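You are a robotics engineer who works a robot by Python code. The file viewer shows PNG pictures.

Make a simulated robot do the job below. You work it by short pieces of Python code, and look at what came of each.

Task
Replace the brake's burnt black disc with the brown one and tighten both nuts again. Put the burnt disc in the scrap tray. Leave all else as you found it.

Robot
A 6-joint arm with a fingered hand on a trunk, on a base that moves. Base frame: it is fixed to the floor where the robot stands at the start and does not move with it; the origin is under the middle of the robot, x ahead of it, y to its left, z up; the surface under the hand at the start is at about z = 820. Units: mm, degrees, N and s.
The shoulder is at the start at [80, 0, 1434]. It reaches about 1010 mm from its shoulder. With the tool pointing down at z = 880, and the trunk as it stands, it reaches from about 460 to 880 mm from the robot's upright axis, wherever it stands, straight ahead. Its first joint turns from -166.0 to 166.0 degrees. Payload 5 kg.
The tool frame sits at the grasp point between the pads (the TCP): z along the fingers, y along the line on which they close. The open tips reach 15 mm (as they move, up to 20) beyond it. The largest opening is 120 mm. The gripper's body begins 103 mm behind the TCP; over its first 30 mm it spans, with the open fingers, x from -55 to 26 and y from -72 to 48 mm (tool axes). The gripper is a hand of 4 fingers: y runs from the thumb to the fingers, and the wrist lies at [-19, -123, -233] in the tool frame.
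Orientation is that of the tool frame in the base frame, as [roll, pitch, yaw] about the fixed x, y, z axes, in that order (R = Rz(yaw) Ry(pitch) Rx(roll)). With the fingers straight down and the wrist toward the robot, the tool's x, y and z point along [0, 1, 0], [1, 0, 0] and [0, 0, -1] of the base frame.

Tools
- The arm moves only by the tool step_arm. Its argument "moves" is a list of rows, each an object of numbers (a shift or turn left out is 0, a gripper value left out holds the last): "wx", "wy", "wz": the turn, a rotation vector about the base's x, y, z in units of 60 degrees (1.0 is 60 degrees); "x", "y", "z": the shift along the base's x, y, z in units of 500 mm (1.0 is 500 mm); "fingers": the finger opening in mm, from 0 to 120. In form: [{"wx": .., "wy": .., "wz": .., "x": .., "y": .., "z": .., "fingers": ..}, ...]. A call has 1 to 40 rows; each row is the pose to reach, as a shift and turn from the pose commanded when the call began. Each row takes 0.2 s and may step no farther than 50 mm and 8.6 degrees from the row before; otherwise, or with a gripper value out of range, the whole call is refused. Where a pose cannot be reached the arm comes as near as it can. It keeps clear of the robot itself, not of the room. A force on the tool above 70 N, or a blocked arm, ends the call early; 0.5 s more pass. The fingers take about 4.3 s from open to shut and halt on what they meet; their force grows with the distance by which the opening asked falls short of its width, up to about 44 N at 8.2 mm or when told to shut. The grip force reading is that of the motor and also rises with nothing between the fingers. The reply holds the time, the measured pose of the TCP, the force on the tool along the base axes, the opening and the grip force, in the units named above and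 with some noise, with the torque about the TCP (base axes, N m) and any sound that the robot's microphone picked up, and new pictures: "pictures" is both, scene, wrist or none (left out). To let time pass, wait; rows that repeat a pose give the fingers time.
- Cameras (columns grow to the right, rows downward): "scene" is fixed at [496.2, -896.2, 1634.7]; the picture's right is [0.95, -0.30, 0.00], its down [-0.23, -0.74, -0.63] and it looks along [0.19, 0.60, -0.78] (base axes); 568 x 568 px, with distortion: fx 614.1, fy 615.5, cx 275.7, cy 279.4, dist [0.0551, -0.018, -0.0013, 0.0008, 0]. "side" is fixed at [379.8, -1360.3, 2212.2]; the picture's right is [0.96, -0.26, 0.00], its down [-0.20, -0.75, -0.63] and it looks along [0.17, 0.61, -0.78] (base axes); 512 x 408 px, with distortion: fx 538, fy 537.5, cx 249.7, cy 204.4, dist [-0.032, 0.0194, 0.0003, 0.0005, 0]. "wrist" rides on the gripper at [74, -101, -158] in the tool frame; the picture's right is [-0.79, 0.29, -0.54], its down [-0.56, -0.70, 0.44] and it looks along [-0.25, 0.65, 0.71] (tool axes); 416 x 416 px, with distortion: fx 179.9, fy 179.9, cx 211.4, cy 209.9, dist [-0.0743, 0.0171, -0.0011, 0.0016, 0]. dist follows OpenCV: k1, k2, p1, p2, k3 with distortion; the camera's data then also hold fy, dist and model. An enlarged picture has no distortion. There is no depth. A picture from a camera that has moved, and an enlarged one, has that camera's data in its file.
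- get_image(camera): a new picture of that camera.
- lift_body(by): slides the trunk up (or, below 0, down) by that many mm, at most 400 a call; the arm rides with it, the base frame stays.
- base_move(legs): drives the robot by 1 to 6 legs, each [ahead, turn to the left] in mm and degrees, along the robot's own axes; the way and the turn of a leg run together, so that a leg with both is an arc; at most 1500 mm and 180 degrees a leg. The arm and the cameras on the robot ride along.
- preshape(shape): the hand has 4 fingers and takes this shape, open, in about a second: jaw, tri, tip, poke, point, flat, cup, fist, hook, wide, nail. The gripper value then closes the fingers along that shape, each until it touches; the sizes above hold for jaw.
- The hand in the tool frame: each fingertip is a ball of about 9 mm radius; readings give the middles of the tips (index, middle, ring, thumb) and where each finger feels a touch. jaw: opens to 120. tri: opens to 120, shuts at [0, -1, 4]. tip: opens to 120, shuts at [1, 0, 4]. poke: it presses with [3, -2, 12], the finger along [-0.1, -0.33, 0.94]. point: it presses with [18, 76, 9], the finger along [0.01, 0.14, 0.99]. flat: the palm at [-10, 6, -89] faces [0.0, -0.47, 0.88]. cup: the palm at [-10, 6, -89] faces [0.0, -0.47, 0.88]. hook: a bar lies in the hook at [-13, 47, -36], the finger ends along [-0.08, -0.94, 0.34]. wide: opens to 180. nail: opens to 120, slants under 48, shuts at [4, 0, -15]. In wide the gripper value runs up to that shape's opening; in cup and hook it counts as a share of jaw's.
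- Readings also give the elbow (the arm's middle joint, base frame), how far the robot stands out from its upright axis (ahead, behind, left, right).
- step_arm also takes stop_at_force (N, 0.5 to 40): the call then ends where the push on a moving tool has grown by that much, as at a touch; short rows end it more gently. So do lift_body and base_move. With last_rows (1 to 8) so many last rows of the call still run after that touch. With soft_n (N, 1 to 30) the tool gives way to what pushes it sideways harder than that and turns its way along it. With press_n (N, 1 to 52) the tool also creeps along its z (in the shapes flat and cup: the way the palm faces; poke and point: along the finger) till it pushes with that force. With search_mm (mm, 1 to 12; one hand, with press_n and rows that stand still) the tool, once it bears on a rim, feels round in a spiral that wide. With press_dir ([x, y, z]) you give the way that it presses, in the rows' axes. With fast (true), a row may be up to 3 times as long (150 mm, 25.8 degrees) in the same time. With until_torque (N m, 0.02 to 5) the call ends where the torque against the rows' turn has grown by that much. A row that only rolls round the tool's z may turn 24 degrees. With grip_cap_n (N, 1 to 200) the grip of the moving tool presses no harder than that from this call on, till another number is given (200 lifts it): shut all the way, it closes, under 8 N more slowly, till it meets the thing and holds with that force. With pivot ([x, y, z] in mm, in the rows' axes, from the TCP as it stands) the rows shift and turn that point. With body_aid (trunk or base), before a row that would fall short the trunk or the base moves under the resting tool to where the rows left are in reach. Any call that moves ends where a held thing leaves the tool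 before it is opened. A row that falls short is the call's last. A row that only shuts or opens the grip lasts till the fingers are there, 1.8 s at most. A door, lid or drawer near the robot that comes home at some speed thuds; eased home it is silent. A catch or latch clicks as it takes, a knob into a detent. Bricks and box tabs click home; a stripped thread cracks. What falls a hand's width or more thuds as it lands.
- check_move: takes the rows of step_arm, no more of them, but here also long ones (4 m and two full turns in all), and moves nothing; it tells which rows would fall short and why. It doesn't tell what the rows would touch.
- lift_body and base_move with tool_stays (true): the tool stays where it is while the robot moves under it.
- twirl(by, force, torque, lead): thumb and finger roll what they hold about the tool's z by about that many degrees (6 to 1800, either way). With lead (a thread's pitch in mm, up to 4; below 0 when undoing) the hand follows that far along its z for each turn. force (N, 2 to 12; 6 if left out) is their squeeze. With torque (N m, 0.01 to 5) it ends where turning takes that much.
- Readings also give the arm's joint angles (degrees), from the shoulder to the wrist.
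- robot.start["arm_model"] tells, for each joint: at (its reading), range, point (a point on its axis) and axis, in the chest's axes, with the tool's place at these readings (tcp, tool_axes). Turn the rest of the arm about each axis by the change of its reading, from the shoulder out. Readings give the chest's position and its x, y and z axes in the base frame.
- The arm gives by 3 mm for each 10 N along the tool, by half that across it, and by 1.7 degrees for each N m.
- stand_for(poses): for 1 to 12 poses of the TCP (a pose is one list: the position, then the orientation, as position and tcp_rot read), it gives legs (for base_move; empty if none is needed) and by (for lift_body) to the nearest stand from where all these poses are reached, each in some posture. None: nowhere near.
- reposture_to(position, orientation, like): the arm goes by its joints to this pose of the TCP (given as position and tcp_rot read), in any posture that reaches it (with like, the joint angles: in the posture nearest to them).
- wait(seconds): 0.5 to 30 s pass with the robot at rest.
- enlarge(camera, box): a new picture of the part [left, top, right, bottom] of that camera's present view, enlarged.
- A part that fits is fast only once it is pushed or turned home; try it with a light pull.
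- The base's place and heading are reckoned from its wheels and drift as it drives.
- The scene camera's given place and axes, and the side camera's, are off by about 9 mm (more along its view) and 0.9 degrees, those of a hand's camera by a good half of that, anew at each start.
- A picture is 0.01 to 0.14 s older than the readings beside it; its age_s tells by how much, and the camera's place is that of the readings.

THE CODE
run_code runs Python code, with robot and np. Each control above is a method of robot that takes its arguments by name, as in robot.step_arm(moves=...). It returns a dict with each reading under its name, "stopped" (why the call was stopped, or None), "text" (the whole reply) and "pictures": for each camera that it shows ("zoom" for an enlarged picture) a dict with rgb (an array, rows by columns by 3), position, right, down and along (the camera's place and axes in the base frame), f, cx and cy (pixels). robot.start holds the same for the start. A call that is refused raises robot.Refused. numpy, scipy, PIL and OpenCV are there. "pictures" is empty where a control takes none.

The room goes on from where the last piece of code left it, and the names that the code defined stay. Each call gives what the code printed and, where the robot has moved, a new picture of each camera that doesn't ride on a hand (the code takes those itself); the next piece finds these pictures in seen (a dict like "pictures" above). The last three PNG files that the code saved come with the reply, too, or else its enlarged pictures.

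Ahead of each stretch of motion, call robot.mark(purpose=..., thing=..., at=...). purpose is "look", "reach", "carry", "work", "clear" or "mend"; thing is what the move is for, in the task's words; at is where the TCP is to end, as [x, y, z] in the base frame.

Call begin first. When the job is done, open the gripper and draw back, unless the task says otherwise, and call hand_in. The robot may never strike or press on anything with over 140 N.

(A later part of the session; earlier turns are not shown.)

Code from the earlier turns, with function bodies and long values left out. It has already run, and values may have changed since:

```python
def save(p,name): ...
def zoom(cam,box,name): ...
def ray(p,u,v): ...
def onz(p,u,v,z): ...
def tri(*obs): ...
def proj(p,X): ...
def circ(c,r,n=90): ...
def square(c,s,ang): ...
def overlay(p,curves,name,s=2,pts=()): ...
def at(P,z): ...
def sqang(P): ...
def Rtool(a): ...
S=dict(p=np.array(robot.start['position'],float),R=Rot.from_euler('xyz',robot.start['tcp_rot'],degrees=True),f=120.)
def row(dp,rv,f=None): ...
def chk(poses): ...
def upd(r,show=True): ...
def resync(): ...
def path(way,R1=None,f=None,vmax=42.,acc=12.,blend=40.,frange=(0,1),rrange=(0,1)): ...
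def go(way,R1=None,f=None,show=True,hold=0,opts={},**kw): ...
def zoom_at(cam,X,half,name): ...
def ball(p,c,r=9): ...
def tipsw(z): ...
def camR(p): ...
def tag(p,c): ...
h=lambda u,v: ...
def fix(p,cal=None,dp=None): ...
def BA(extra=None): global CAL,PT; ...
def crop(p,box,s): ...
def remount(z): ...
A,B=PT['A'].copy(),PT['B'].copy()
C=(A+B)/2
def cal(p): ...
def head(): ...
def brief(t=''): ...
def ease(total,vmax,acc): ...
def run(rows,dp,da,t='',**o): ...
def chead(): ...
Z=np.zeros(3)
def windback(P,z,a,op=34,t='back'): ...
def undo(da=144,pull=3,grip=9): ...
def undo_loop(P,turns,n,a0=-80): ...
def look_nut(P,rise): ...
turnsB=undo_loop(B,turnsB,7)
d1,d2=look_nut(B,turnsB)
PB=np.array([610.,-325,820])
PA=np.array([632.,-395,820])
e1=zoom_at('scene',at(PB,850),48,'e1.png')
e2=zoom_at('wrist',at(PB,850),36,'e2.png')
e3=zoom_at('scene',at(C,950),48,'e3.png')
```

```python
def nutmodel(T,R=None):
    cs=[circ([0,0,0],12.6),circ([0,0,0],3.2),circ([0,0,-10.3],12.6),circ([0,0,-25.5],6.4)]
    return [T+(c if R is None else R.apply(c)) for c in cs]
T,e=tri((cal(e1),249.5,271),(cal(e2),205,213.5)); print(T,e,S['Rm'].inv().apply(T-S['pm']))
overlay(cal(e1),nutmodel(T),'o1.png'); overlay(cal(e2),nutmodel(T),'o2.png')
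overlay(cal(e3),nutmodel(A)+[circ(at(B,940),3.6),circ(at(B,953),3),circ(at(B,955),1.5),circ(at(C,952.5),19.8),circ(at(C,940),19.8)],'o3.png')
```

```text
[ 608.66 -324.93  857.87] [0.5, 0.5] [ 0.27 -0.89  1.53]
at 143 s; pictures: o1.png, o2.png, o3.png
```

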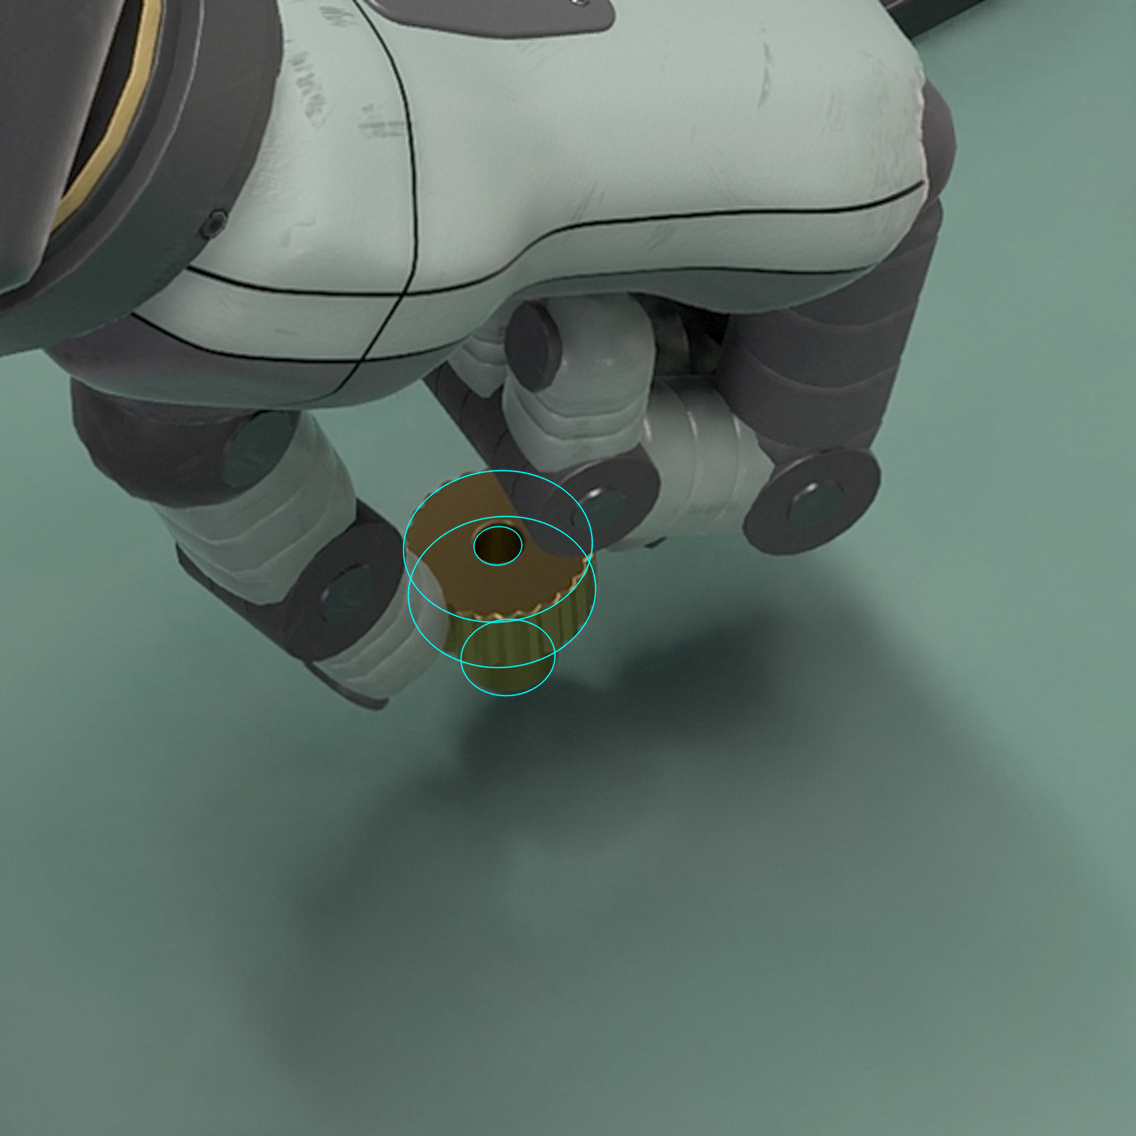

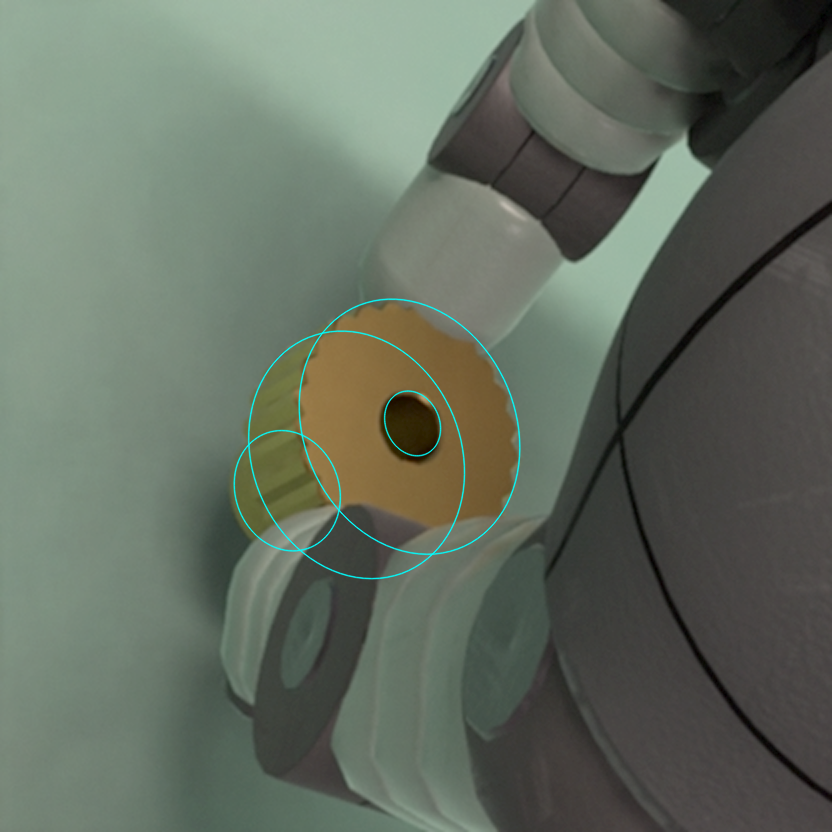

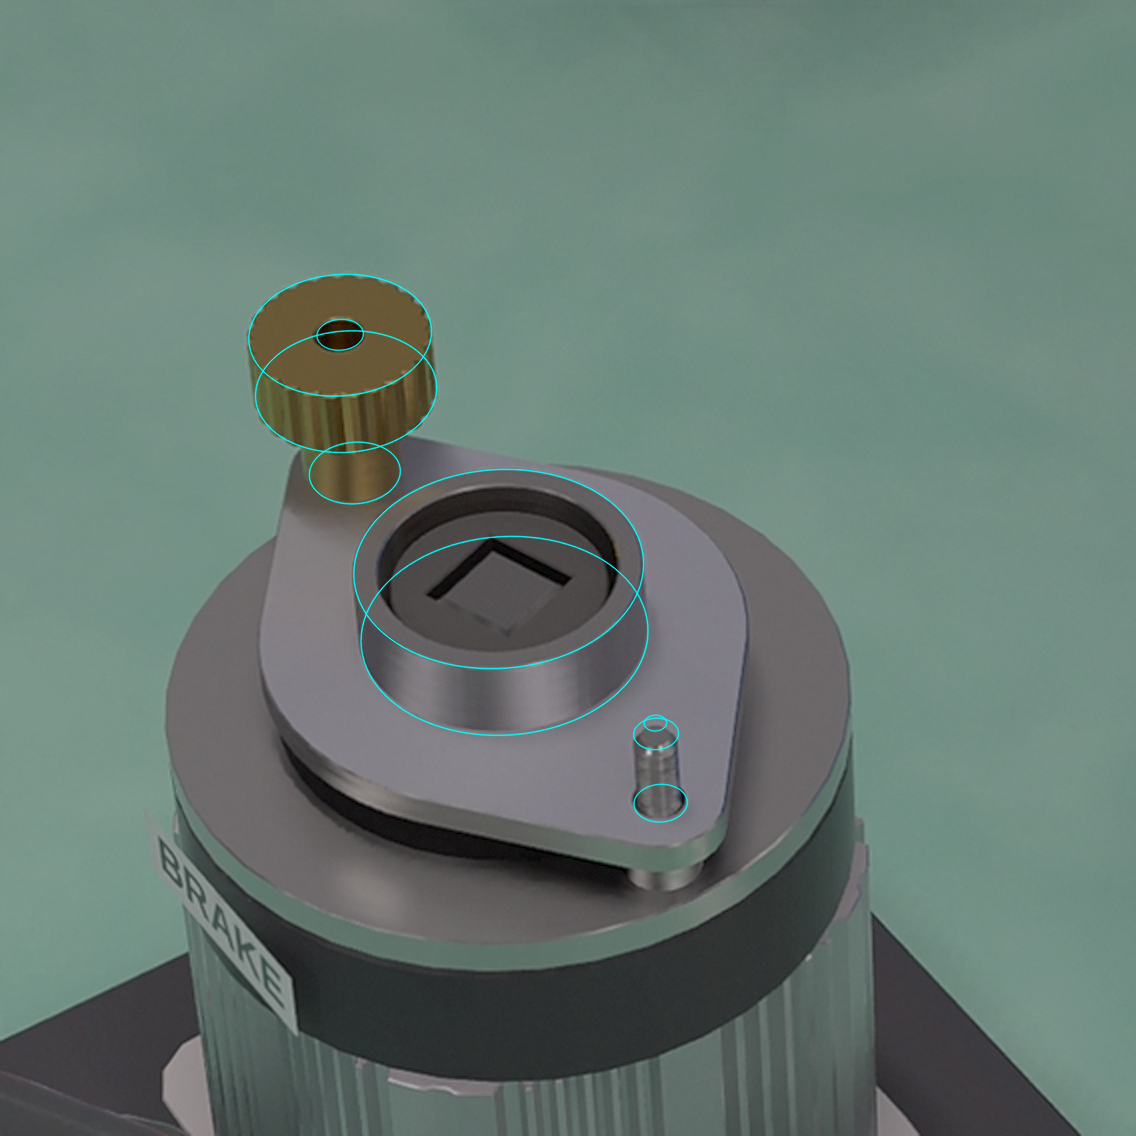

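```python
def lower(dist,step=1.5,force=2.,t='lower',dxy=(0,0),**o):
    n=int(np.ceil(dist/step)); dxy=np.array([dxy[0],dxy[1],0.])
    rows=[row(dxy+[0,0,-dist*(k+1)/n],Z) for k in range(n)]
    p0=S['p'].copy()
    r=upd(robot.step_arm(moves=rows,stop_at_force=force,**o),False); brief(t)
    S['p']=p0+dxy+[0,0,-dist]
    if r['stopped']: resync()
    return r
r=lower(17,1.5,2.0)
```

```text
lower t 146.2 [608.6, -325.8, 846.8] [-179.6, 0.3, 107.9] F [0.4, 0.7, -0.5] T [0.02, 0.01, 0.02] op 20.6 8.7 tips [1.1, 17.8, 4.8] [1.3, -22.0, 3.3] stopped in row 12: the force on the tool changed by as much as was asked; the commanded pose now lies on the row's line, as far along as the tool got {'touch': [[2.4, 12.2, 4.9], None, None, [0.4, -13.2, 2.6]], 'stopped in row 12': "the force on the tool changed by as much as was asked; the commanded pose now lies on the row's line, as far along as the tool got"}
at 146 s; pictures: scene, side
```

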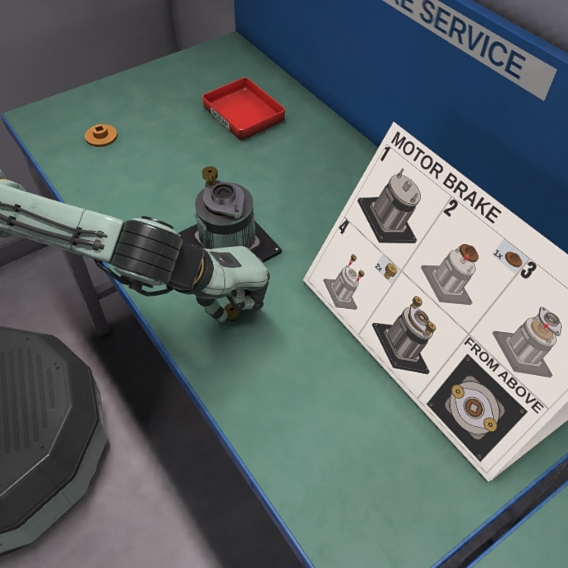

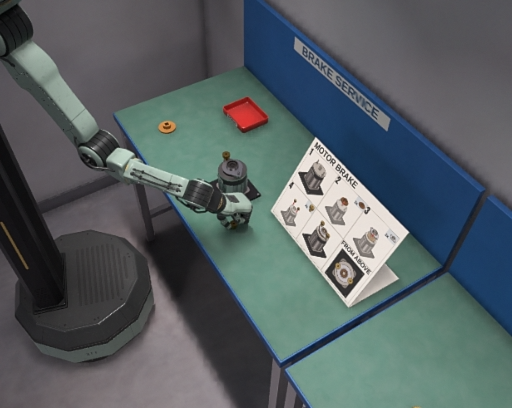

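```python
def brief(t=''):
    r=S['r']; print(t,'t',r['time'],r['position'],r['tcp_rot'],'F',r.get('mean force',r['force']),'T',r['torque'],'op',r['opening'],r['grip_force'],(r['stopped'] or '')[:110],
       {k:v for k,v in r.items() if k not in robot.start and not k.startswith(('mean force','joints allow','stopped'))})
robot.mark(purpose='clear',thing='near nut',at=[609,-325,900])
run([row(Z,Z,38)],Z,0,'open')
e2=zoom_at('wrist',at(PB,845),36,'e2.png')
robot.mark(purpose='reach',thing='far nut',at=[631.5,-132.7,966.5])
go([at(S['p'],1010),at(A,1010),at(A,980)],Rtool(-30),vmax=30,acc=6,blend=45,rrange=(0.2,0.9),hold=1)
e1=zoom_at('scene',at(PB,840),48,'e1.png')
d2=zoom_at('wrist',at(A,965),50,'d2.png')
overlay(cal(d2),nutmodel(A)+[ball(d2,t) for t in tipsw(d2)],'o2.png')
```

```text
open t 147.9 [608.7, -325.9, 846.8] [-179.6, 0.3, 107.9] F [-0.31, 0.22, 0.2] T [0.01, 0.0, -0.01] op 35.6 0.0  {}
time: 151.7
position: [633.2, -132.7, 979.3]
tcp_rot: [179.8, 0.3, 60.3]
force: [0.4, -0.2, 0.4]
torque: [0.03, 0.02, 0.01]
opening: 35.6
grip_force: 0.0
shape: tip
fingertips: [[-1.1, 28.5, 4.9], [-11.5, -5.3, -55.1], [-33.0, -7.9, -66.3], [-0.1, -28.9, 3.6]]
joints allow a turn about the tool's z of: [60.0, -110.0]
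at 152 s; pictures: scene, side, e1.png, d2.png, o2.png
```

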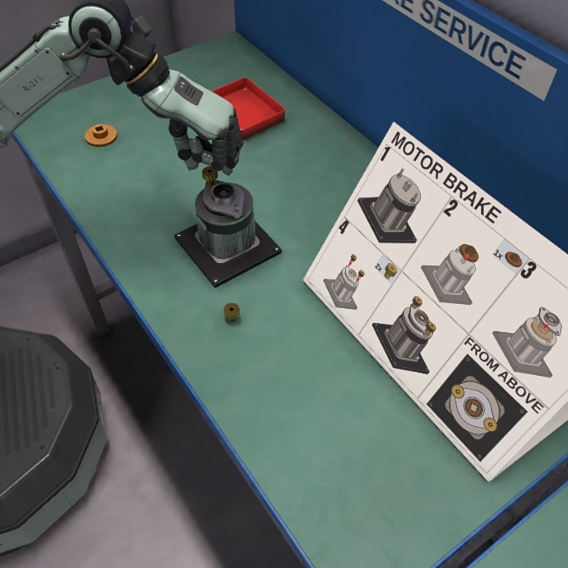

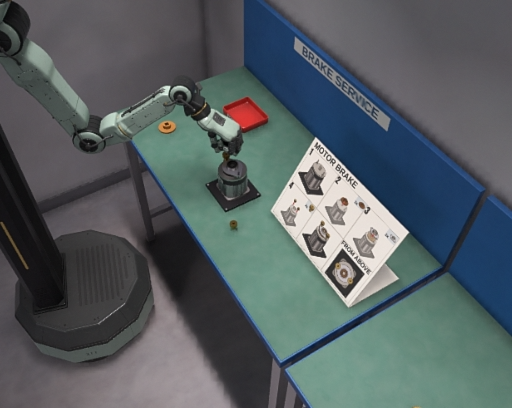

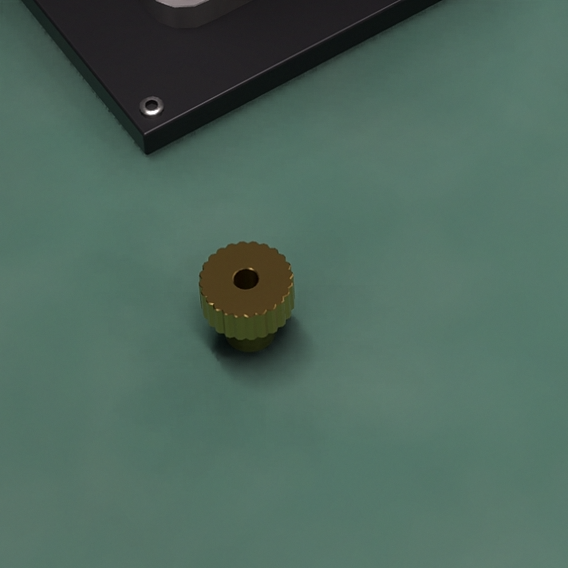

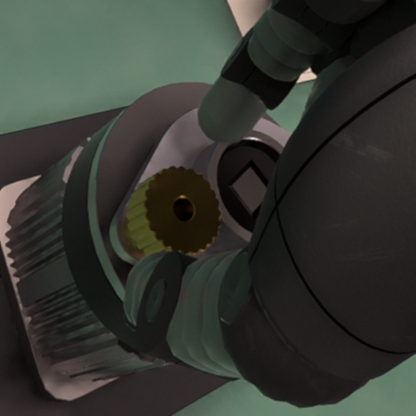

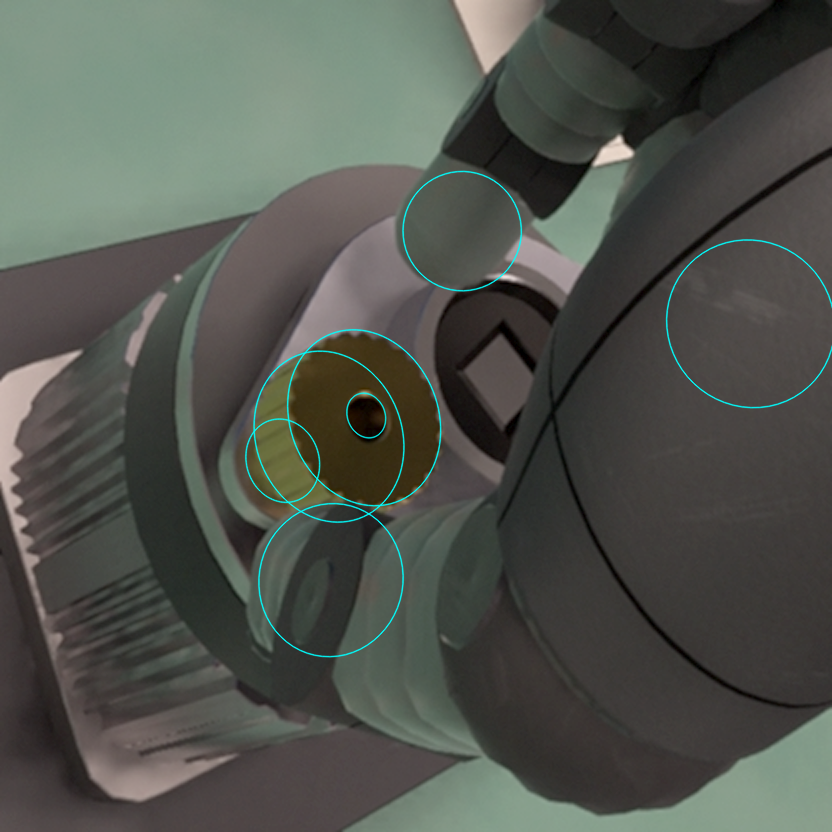

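```python
def resync(): S['p'][2]=S['pm'][2]
S['p']=S['p']+[1.4,0.6,0]
NB=onz(cal(e1),246,278,845.5); print('parked near nut',NB)
go([at(A,975),at(A,966.5)],vmax=6,acc=3,show=False); brief('down')
robot.mark(purpose='work',thing='far nut',at=[631.5,-132.7,970])
run([row(Z,Z,0)],Z,0,'grip',grip_cap_n=12)
run([row(Z,[0,0,a]) for a in (1.5,3,4.5)],Z,4.5,'break')
run([row(Z,[0,0,a]) for a in ease(85.5,10,3)],Z,85.5,'roll')
turnsA=0.25
d1,d2=look_nut(A,turnsA)
```

```text
parked near nut [ 608.74 -325.58  845.5 ]
down t 152.7 [631.7, -134.3, 966.9] [179.8, 0.3, 60.3] F [0.1, 0.6, 0.5] T [-0.03, 0.02, 0.01] op 35.6 0.2  {}
grip t 154.4 [632.4, -133.6, 964.9] [-180.0, 0.2, 60.3] F [1.17, -0.78, 0.07] T [-0.05, -0.08, -0.03] op 18.6 11.9  {'touch': [[1.8, 11.2, 5.1], None, None, [-0.2, -13.2, 3.2]]}
break t 155.4 [632.5, -133.6, 965.1] [179.8, 0.4, 64.6] F [3.1, -0.1, -0.1] T [-0.02, -0.03, -0.04] op 18.6 11.9  {'touch': [[1.6, 11.8, 5.2], None, None, [0.2, -13.1, 3.7]]}
roll t 157.8 [632.7, -131.7, 966.3] [179.9, 0.5, 150.1] F [3.5, 1.8, 0.0] T [0.03, -0.06, -0.02] op 18.6 11.8  {'touch': [[2.2, 11.4, 4.9], None, None, [1.4, -13.3, 2.5]]}
at 158 s; pictures: scene, side, d2.png, o1.png, o2.png
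```

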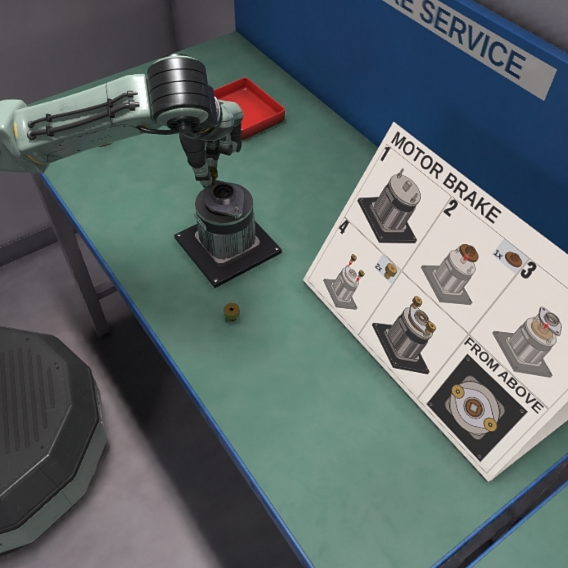

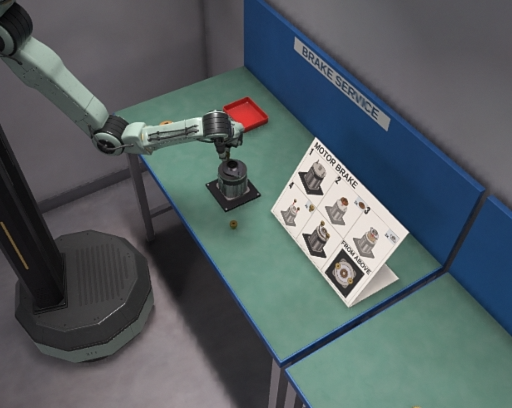

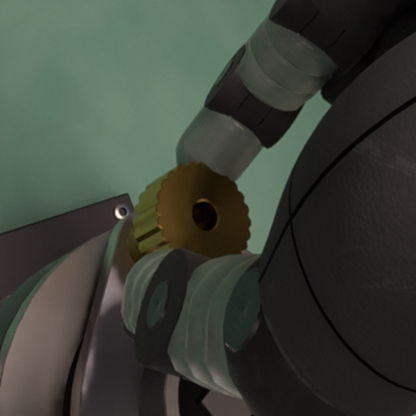

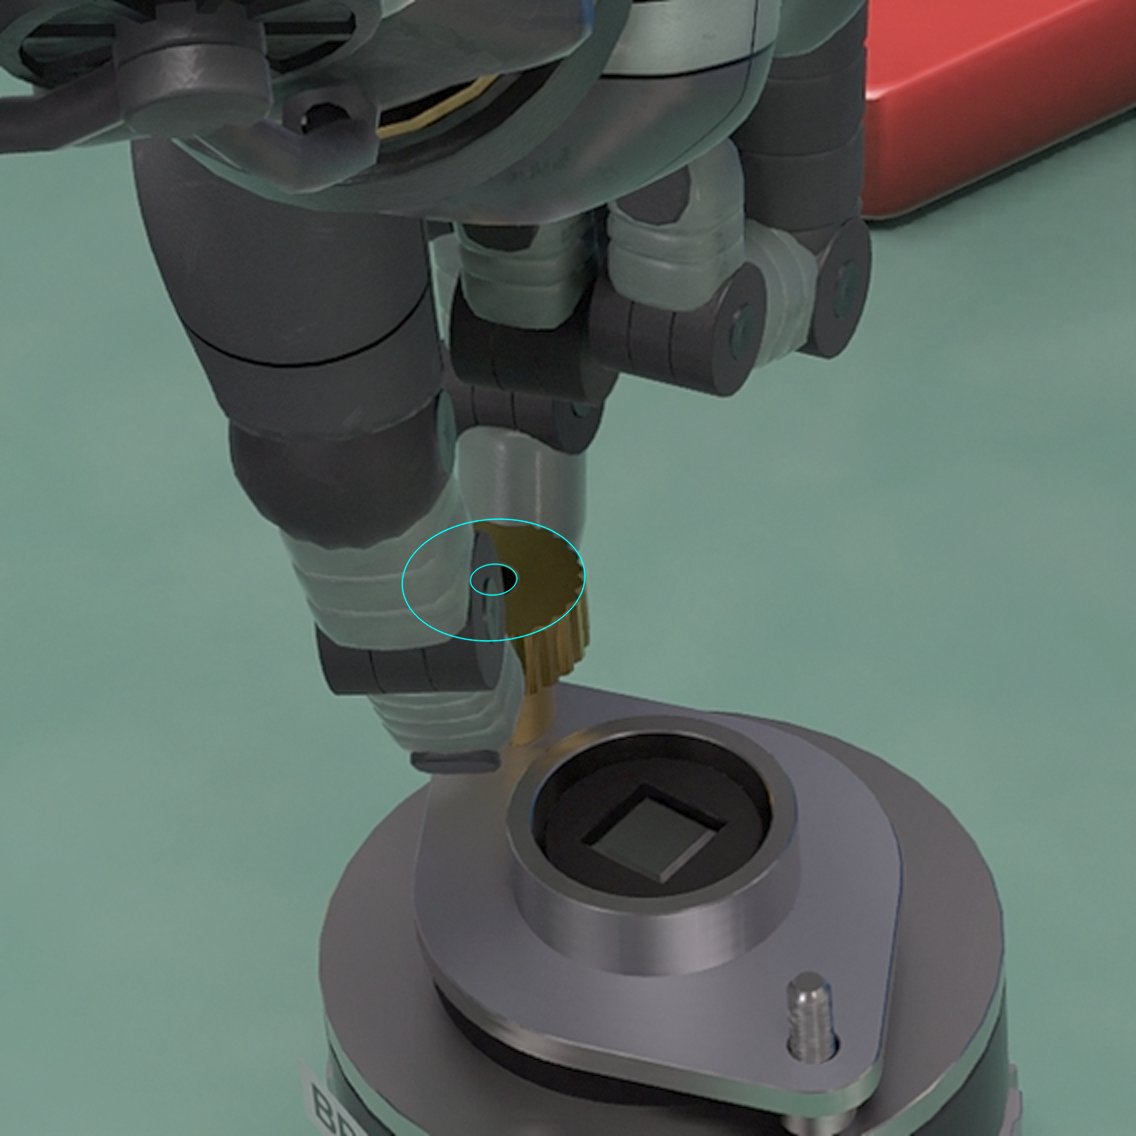

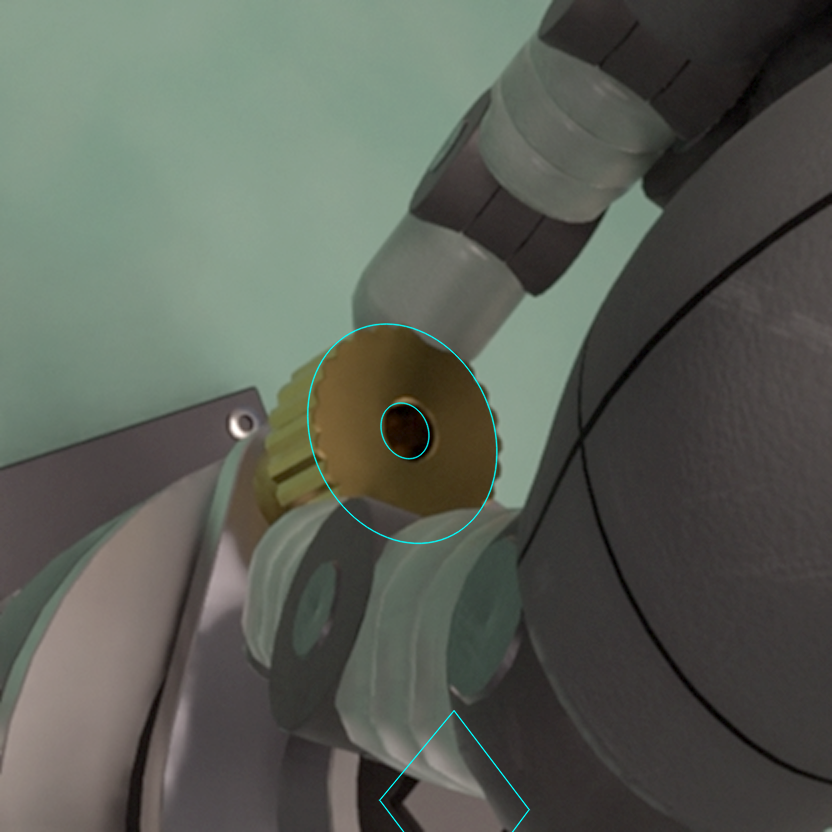

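```python
turnsA=undo_loop(A,turnsA,4,a0=-82)
d1,d2=look_nut(A,turnsA)
```

```text
open t 159.7 [632.7, -131.7, 966.0] [179.9, 0.5, 150.1] F [0.65, 0.18, 0.41] T [0.0, -0.01, 0.0] op 36.8 0.1  {}
back t 162.3 [632.9, -133.4, 967.1] [-179.9, 0.0, 8.0] F [0.5, 0.2, -0.9] T [-0.03, 0.01, 0.04] op 36.5 0.1  {}
grip t 164.0 [630.2, -133.9, 967.7] [-179.9, 0.4, 8.2] F [0.01, -0.22, 0.69] T [-0.02, -0.02, 0.0] op 23.2 8.6  {'touch': [[3.3, 13.2, 7.3], None, None, [-1.3, -13.0, 3.2]]}
roll t 167.5 [632.2, -132.9, 969.3] [-179.9, 0.4, 152.2] F [1.97, -0.78, -2.46] T [-0.01, -0.02, -0.03] op 20.7 9.0  {'touch': [[1.9, 12.8, 4.5], None, None, [-1.0, -13.0, 3.8]]}
   turns 0.65 dz 1.6
open t 169.7 [632.1, -132.8, 969.2] [-179.9, 0.3, 152.2] F [0.51, -0.2, -0.7] T [0.0, -0.03, -0.04] op 34.3 0.1  {}
back t 172.2 [630.6, -134.6, 969.9] [-179.8, 0.0, 8.2] F [0.7, 0.0, -0.3] T [-0.01, 0.05, 0.02] op 34.3 0.1  {}
grip t 173.8 [631.4, -133.4, 969.4] [-179.8, 0.1, 8.2] F [-0.11, -0.83, 0.22] T [0.01, 0.0, -0.05] op 21.6 8.8  {'touch': [[3.0, 12.5, 5.6], None, None, [-0.1, -13.0, 3.3]]}
roll t 177.6 [632.0, -131.9, 972.0] [-179.9, 0.4, 152.2] F [2.8, 1.04, -3.14] T [-0.03, 0.0, -0.02] op 20.9 8.6  {'touch': [[2.1, 11.1, 5.3], None, None, [-0.4, -13.2, 5.4]]}
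   turns 1.05 dz 2.6
open t 179.5 [631.8, -132.1, 972.7] [-179.9, 0.4, 152.2] F [1.04, 0.06, -0.47] T [0.03, 0.01, 0.02] op 35.3 0.0  {}
back t 182.1 [630.7, -133.4, 968.8] [-179.7, 0.1, 8.2] F [-0.6, 1.1, 0.2] T [0.01, 0.03, 0.0] op 34.4 0.1  {}
grip t 183.6 [630.4, -132.8, 968.3] [-179.7, 0.1, 8.2] F [-0.37, 0.57, 0.11] T [0.03, -0.01, -0.05] op 20.7 8.9  {'touch': [[2.8, 13.1, 4.8], None, None, [1.3, -12.4, 3.7]]}
roll t 187.1 [632.1, -134.2, 969.4] [179.7, 0.4, 152.5] F [2.64, -2.74, -3.57] T [0.03, -0.05, -0.05] op 20.0 9.1  {'touch': [[2.2, 14.4, 5.0], None, None, [0.1, -11.8, 4.3]]}
   turns 1.45 dz 1.1
open t 189.2 [630.4, -134.0, 971.0] [179.7, 0.4, 152.5] F [0.6, -0.51, -0.91] T [0.01, -0.02, 0.0] op 31.5 0.0  {}
back t 192.0 [630.9, -133.1, 968.1] [-179.7, 0.1, 8.2] F [-0.5, 0.2, -0.2] T [0.02, -0.02, 0.02] op 31.4 0.1  {}
grip t 193.5 [630.6, -133.2, 968.0] [-179.8, 0.1, 8.3] F [-0.07, -0.36, 0.97] T [-0.06, 0.0, 0.0] op 19.2 8.8  {'touch': [[1.8, 15.4, 8.3], None, None, [1.9, -12.6, 3.5]]}
roll t 197.1 [631.5, -135.0, 969.6] [179.7, 0.5, 152.4] F [3.11, -1.5, -3.65] T [0.0, -0.02, -0.06] op 17.9 8.2  {'touch': [[0.9, 14.0, 5.1], None, None, [0.8, -11.1, 4.7]]}
   turns 1.85 dz 1.6
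at 197 s; pictures: scene, side, d2.png, o1.png, o2.png
```

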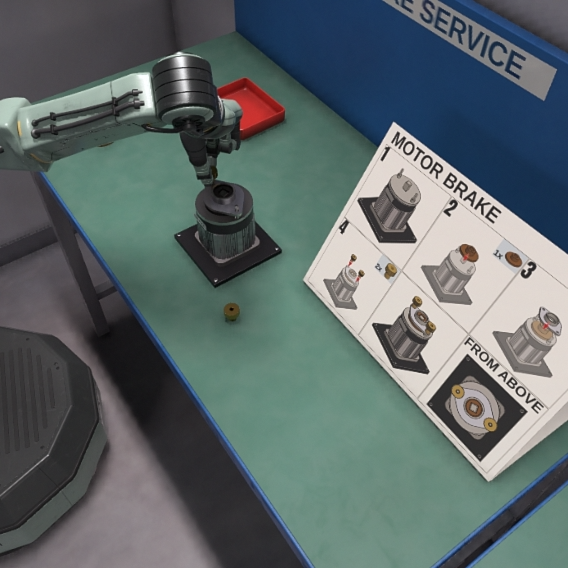

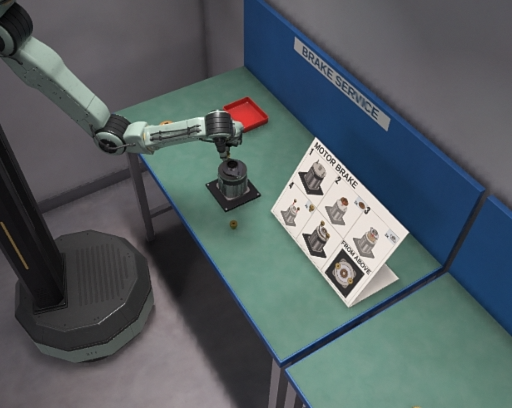

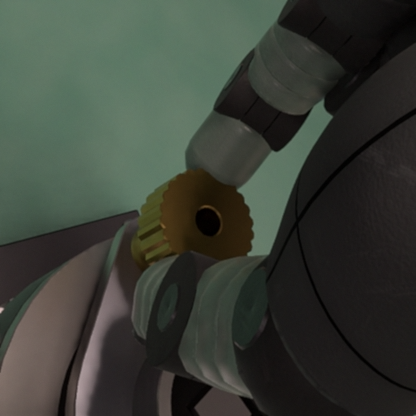

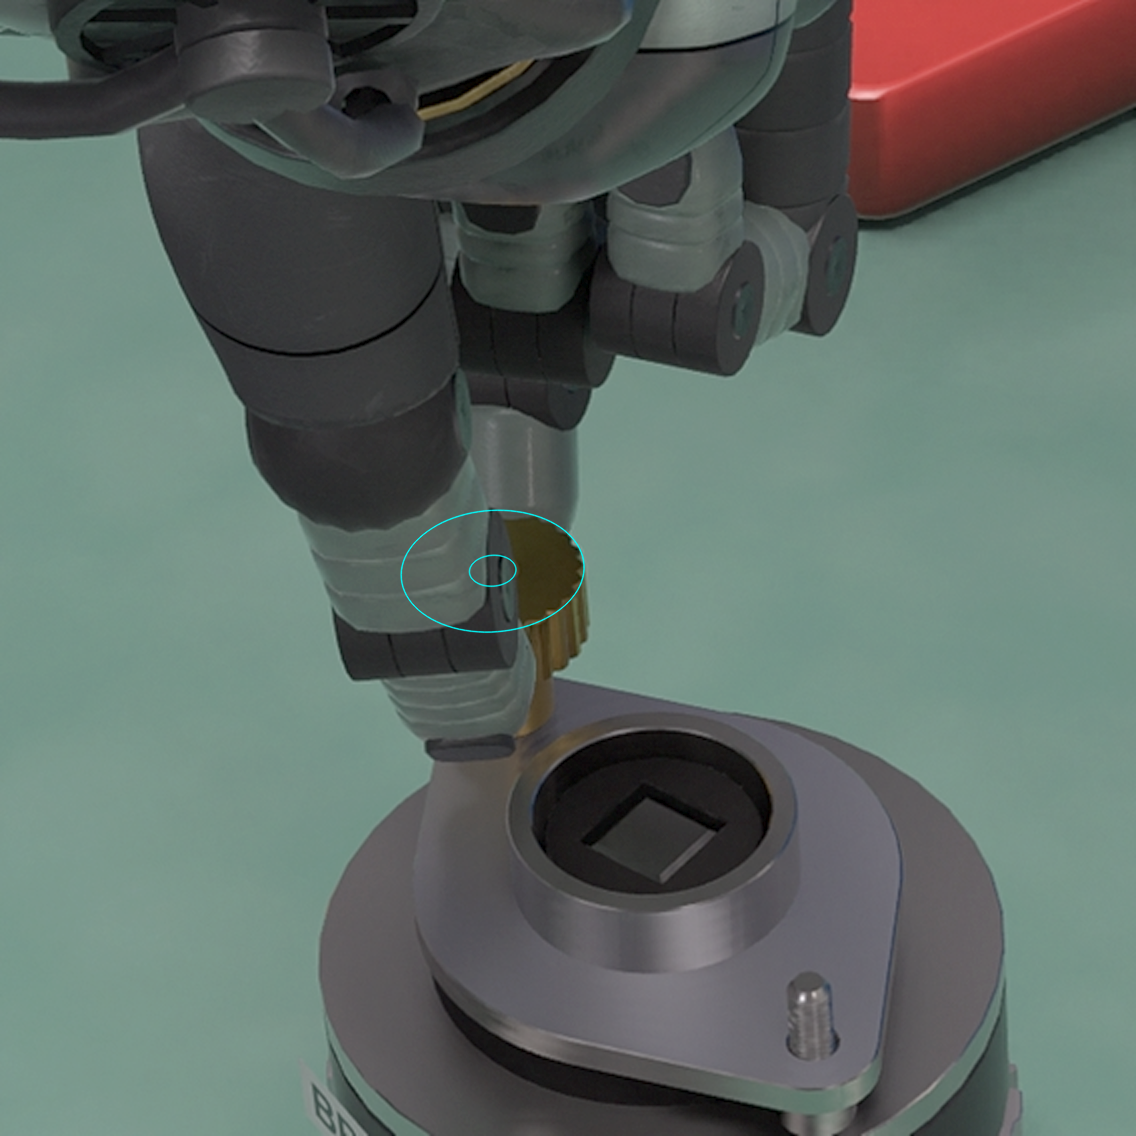

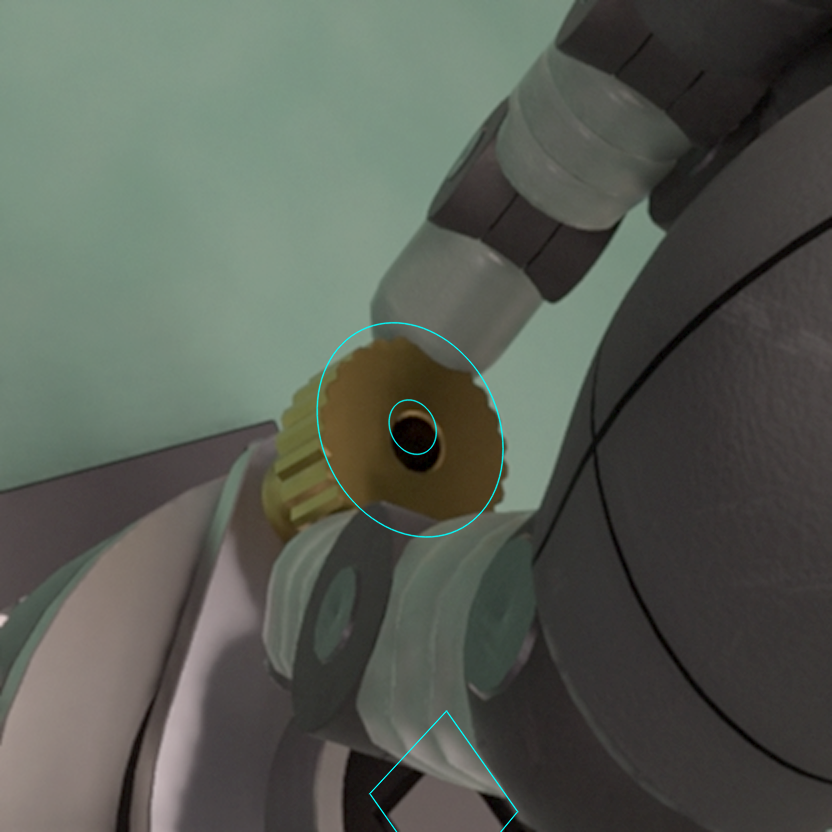

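```python
def undo_loop(P,turns,n,a0=-80):
    for i in range(n):
        r=windback(P,max(969.0,965.0+turns),a0)
        if r['stopped']: break
        r,dz=undo(); turns+=0.4; print('   turns',round(turns,2),'dz',round(dz,1))
        if r['stopped'] or dz>3.5 or r.get('mean force',r['force'])[2]>-1.6: break
    return turns
turnsA=undo_loop(A+[0.5,0,0],turnsA,7,a0=-82)
d1,d2=look_nut(A,turnsA)
```

```text
open t 199.3 [630.2, -133.4, 969.3] [179.7, 0.5, 152.4] F [0.73, 0.08, -0.61] T [0.03, 0.0, -0.02] op 31.2 0.0  {}
back t 202.1 [630.7, -133.0, 969.7] [-179.8, 0.2, 8.4] F [1.1, 0.0, -1.2] T [0.02, 0.04, -0.01] op 31.2 0.1  {}
grip t 203.4 [630.2, -133.7, 969.9] [-179.8, 0.2, 8.3] F [-0.1, -0.6, 0.05] T [0.01, -0.01, 0.03] op 18.5 9.2  {'touch': [[1.5, 12.0, 5.0], None, None, [-0.2, -12.8, 3.0]]}
roll t 207.2 [632.5, -133.6, 970.9] [-180.0, 0.3, 152.3] F [2.22, 0.58, -3.37] T [0.03, 0.01, 0.02] op 18.4 8.6  {'touch': [[1.3, 12.2, 5.6], None, None, [-0.1, -13.1, 3.3]]}
   turns 2.25 dz 1.0
open t 208.7 [631.7, -131.2, 971.9] [-179.9, 0.3, 152.1] F [0.74, -0.14, -0.99] T [-0.01, -0.02, 0.0] op 35.7 0.1  {}
back t 211.3 [631.7, -134.2, 970.1] [179.8, 0.1, 7.9] F [-0.2, -0.5, 0.5] T [0.0, 0.0, 0.01] op 35.4 0.1  {}
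grip t 213.0 [631.2, -134.1, 969.7] [179.9, 0.5, 8.1] F [-0.37, 0.0, 0.0] T [-0.01, 0.02, -0.02] op 21.7 9.1  {'touch': [[1.7, 12.2, 5.2], None, None, [-0.5, -13.0, 4.0]]}
roll t 216.5 [632.3, -134.4, 970.1] [-179.9, 0.3, 152.3] F [3.02, -1.07, -2.82] T [-0.01, -0.02, -0.03] op 19.8 8.8  {'touch': [[1.8, 12.5, 4.8], None, None, [0.0, -11.7, 3.9]]}
   turns 2.65 dz 0.4
open t 218.6 [632.3, -133.8, 970.7] [-179.9, 0.3, 152.3] F [0.8, -0.26, -0.67] T [0.01, 0.02, -0.02] op 32.2 0.1  {}
back t 221.4 [631.2, -134.1, 970.5] [-180.0, 0.1, 8.2] F [-0.8, 0.2, 0.2] T [-0.02, -0.02, 0.02] op 32.2 0.2  {}
grip t 222.7 [630.6, -133.4, 971.9] [-180.0, 0.2, 8.3] F [-0.39, -0.53, -0.06] T [0.0, 0.03, -0.02] op 20.5 9.0  {'touch': [[3.0, 12.3, 5.5], None, None, [1.2, -13.0, 3.0]]}
roll t 226.2 [633.6, -132.9, 973.2] [179.8, 0.5, 152.4] F [4.02, -1.32, -3.32] T [-0.02, -0.02, -0.01] op 19.1 9.2  {'touch': [[1.0, 12.7, 4.7], None, None, [1.0, -13.2, 4.0]]}
   turns 3.05 dz 1.3
open t 228.3 [632.6, -133.3, 973.1] [179.7, 0.5, 152.5] F [0.8, -0.08, -0.47] T [-0.06, 0.02, 0.0] op 35.0 0.1  {}
back t 231.0 [631.1, -133.6, 970.3] [-179.8, 0.1, 8.2] F [-0.5, -1.1, -0.4] T [-0.01, 0.01, 0.0] op 35.1 0.1  {}
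grip t 232.5 [630.9, -133.7, 969.9] [-179.9, 0.4, 8.5] F [0.06, 0.32, -0.08] T [-0.03, -0.01, 0.01] op 20.8 8.8  {'touch': [[0.9, 12.1, 4.8], None, None, [1.1, -12.9, 2.7]]}
roll t 236.1 [632.7, -133.7, 970.7] [-179.9, 0.3, 152.3] F [2.25, -0.83, -3.53] T [-0.01, -0.04, -0.02] op 22.0 9.0  {'touch': [[0.5, 12.7, 4.9], None, None, [0.8, -11.7, 2.8]]}
   turns 3.45 dz 0.8
open t 238.5 [632.3, -133.6, 970.7] [-179.9, 0.3, 152.2] F [0.6, -0.07, -0.8] T [-0.02, 0.0, 0.01] op 34.1 0.1  {}
back t 241.1 [632.1, -133.1, 969.9] [-179.7, 0.1, 8.2] F [0.2, -0.8, 0.3] T [0.01, 0.03, 0.0] op 34.3 0.0  {}
grip t 242.6 [631.9, -133.6, 969.6] [-179.7, 0.2, 8.2] F [-0.3, -0.57, 0.19] T [-0.02, 0.02, -0.03] op 22.5 9.7  {'touch': [[1.9, 12.6, 4.9], None, None, [0.4, -13.4, 2.7]]}
roll t 246.1 [631.8, -133.0, 972.1] [-180.0, 0.6, 152.5] F [3.32, 0.12, -3.11] T [-0.01, -0.01, -0.04] op 20.9 9.2  {'touch': [[-0.1, 13.1, 5.1], None, None, [0.1, -12.9, 3.3]]}
   turns 3.85 dz 2.5
open t 248.0 [631.1, -133.9, 972.7] [-180.0, 0.5, 152.5] F [0.85, 0.04, -0.71] T [0.0, 0.01, 0.02] op 36.3 0.1  {}
back t 250.7 [632.1, -133.0, 971.9] [-179.8, 0.2, 8.0] F [0.0, -0.3, -0.1] T [0.02, 0.01, 0.0] op 35.6 0.2  {}
grip t 252.2 [631.6, -133.2, 971.4] [-179.9, 0.3, 8.3] F [-0.19, -0.27, 0.04] T [-0.03, 0.03, -0.03] op 24.9 8.5  {'touch': [[4.0, 12.6, 3.8], None, None, [0.0, -12.7, 3.6]]}
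roll t 256.0 [631.1, -134.0, 981.4] [-179.8, 0.3, 152.2] F [0.11, 0.05, -0.11] T [0.0, 0.0, -0.02] op 24.9 9.3  {'touch': [[2.2, 13.2, 4.2], None, None, [-1.3, -11.8, 3.3]]}
   turns 4.25 dz 10.0
at 256 s; pictures: scene, side, d2.png, o1.png, o2.png
```

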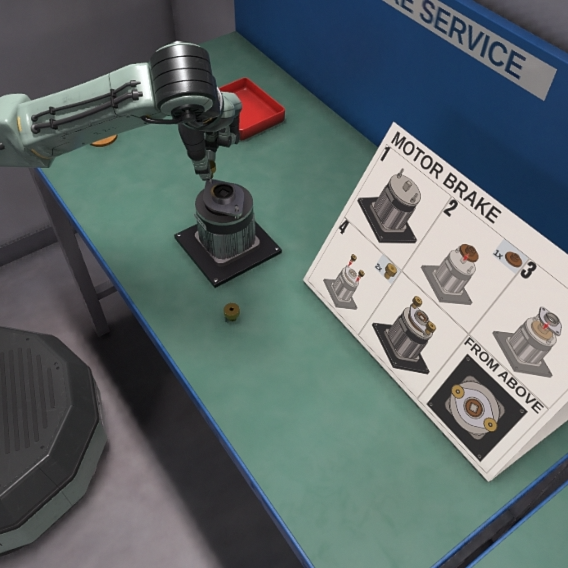

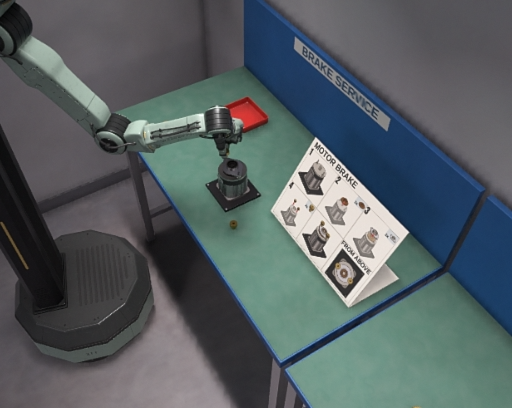

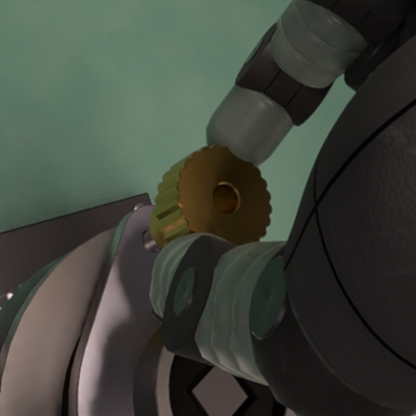

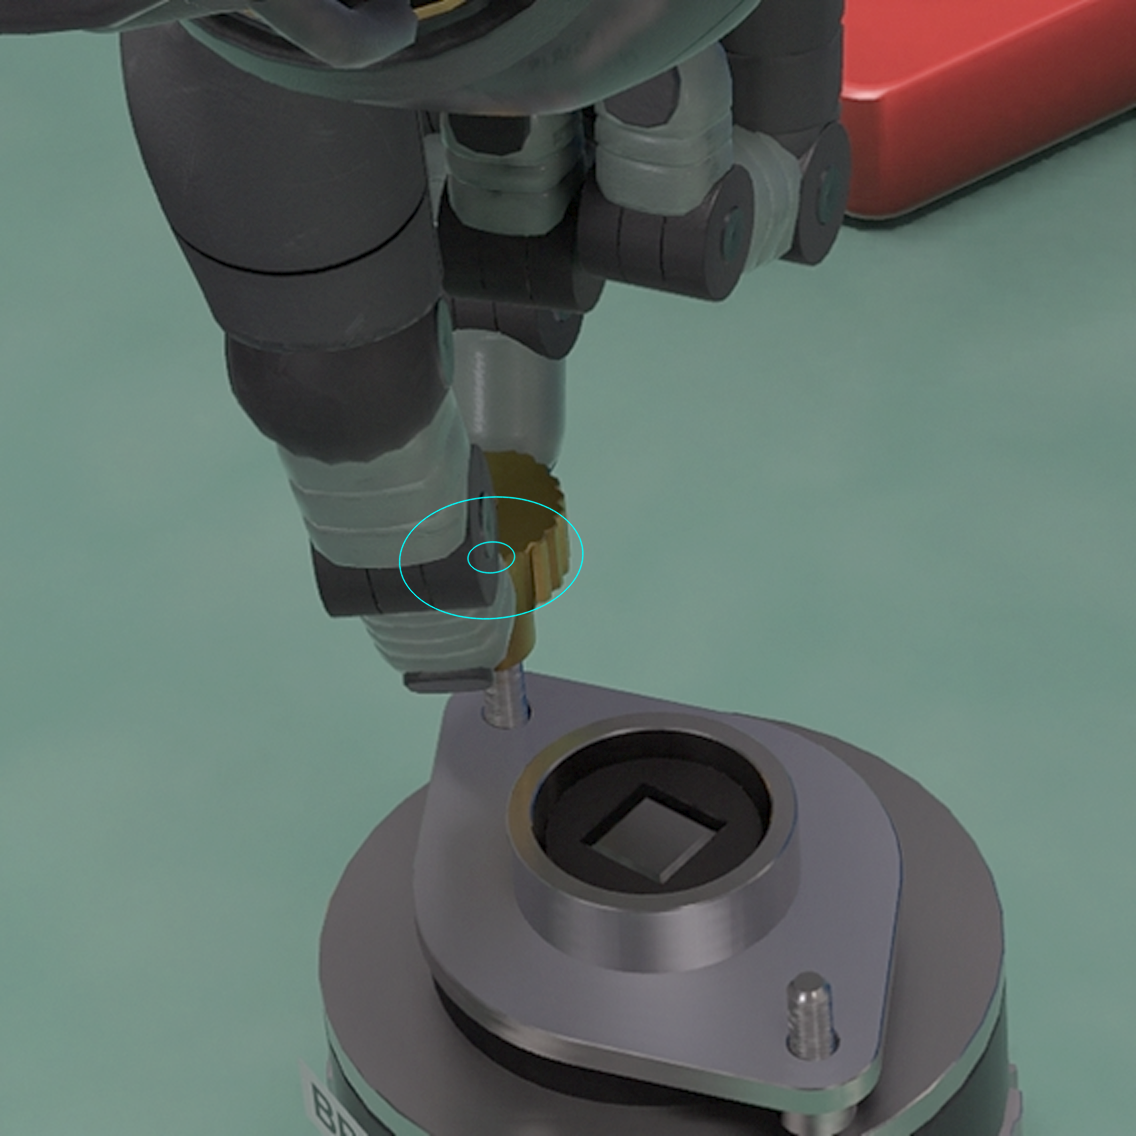

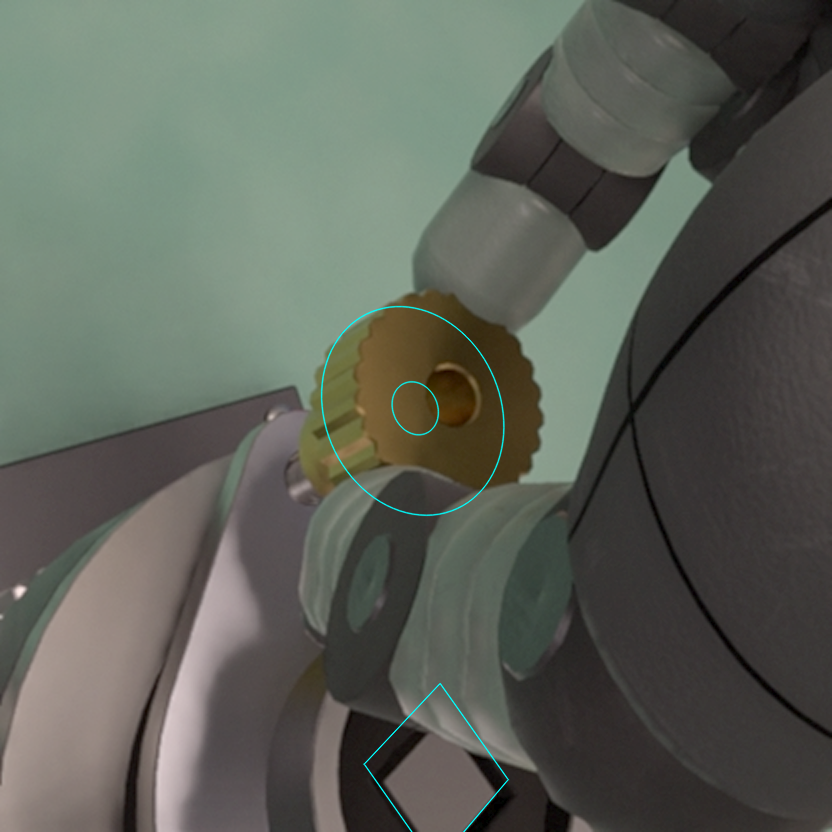

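```python
resync()
robot.mark(purpose='carry',thing='far nut',at=[632,-395,848])
go([at(S['p'],1018),[632,-385,1005],at(PA,858)],Rtool(17.5),vmax=26,acc=5,blend=35,rrange=(0.08,0.85),hold=1)
e1=zoom_at('scene',at(PA,850),48,'e1.png'); e2=zoom_at('wrist',at(PA,850),36,'e2.png')
T=S['pm']+S['Rm'].apply([0.3,0,2])
overlay(cal(e1),nutmodel(T),'o1.png'); overlay(cal(e2),nutmodel(T),'o2.png')
e3=zoom_at('scene',at(C,950),48,'e3.png')
```

```text
time: 260.4
position: [630.3, -395.0, 858.5]
tcp_rot: [179.9, 0.2, 107.6]
force: [0.9, -0.6, -0.4]
torque: [-0.02, 0.0, -0.01]
opening: 24.7
grip_force: 8.4
shape: tip
fingertips: [[1.0, 19.1, 4.4], [-11.4, -2.8, -69.0], [-32.9, -5.4, -77.7], [1.0, -19.4, 3.1]]
touch: [[2.3, 12.1, 3.8], -, -, [0.6, -13.3, 3.3]]
joints allow a turn about the tool's z of: [140.0, -10.0]
at 260 s; pictures: scene, side, o1.png, o2.png, e3.png
```

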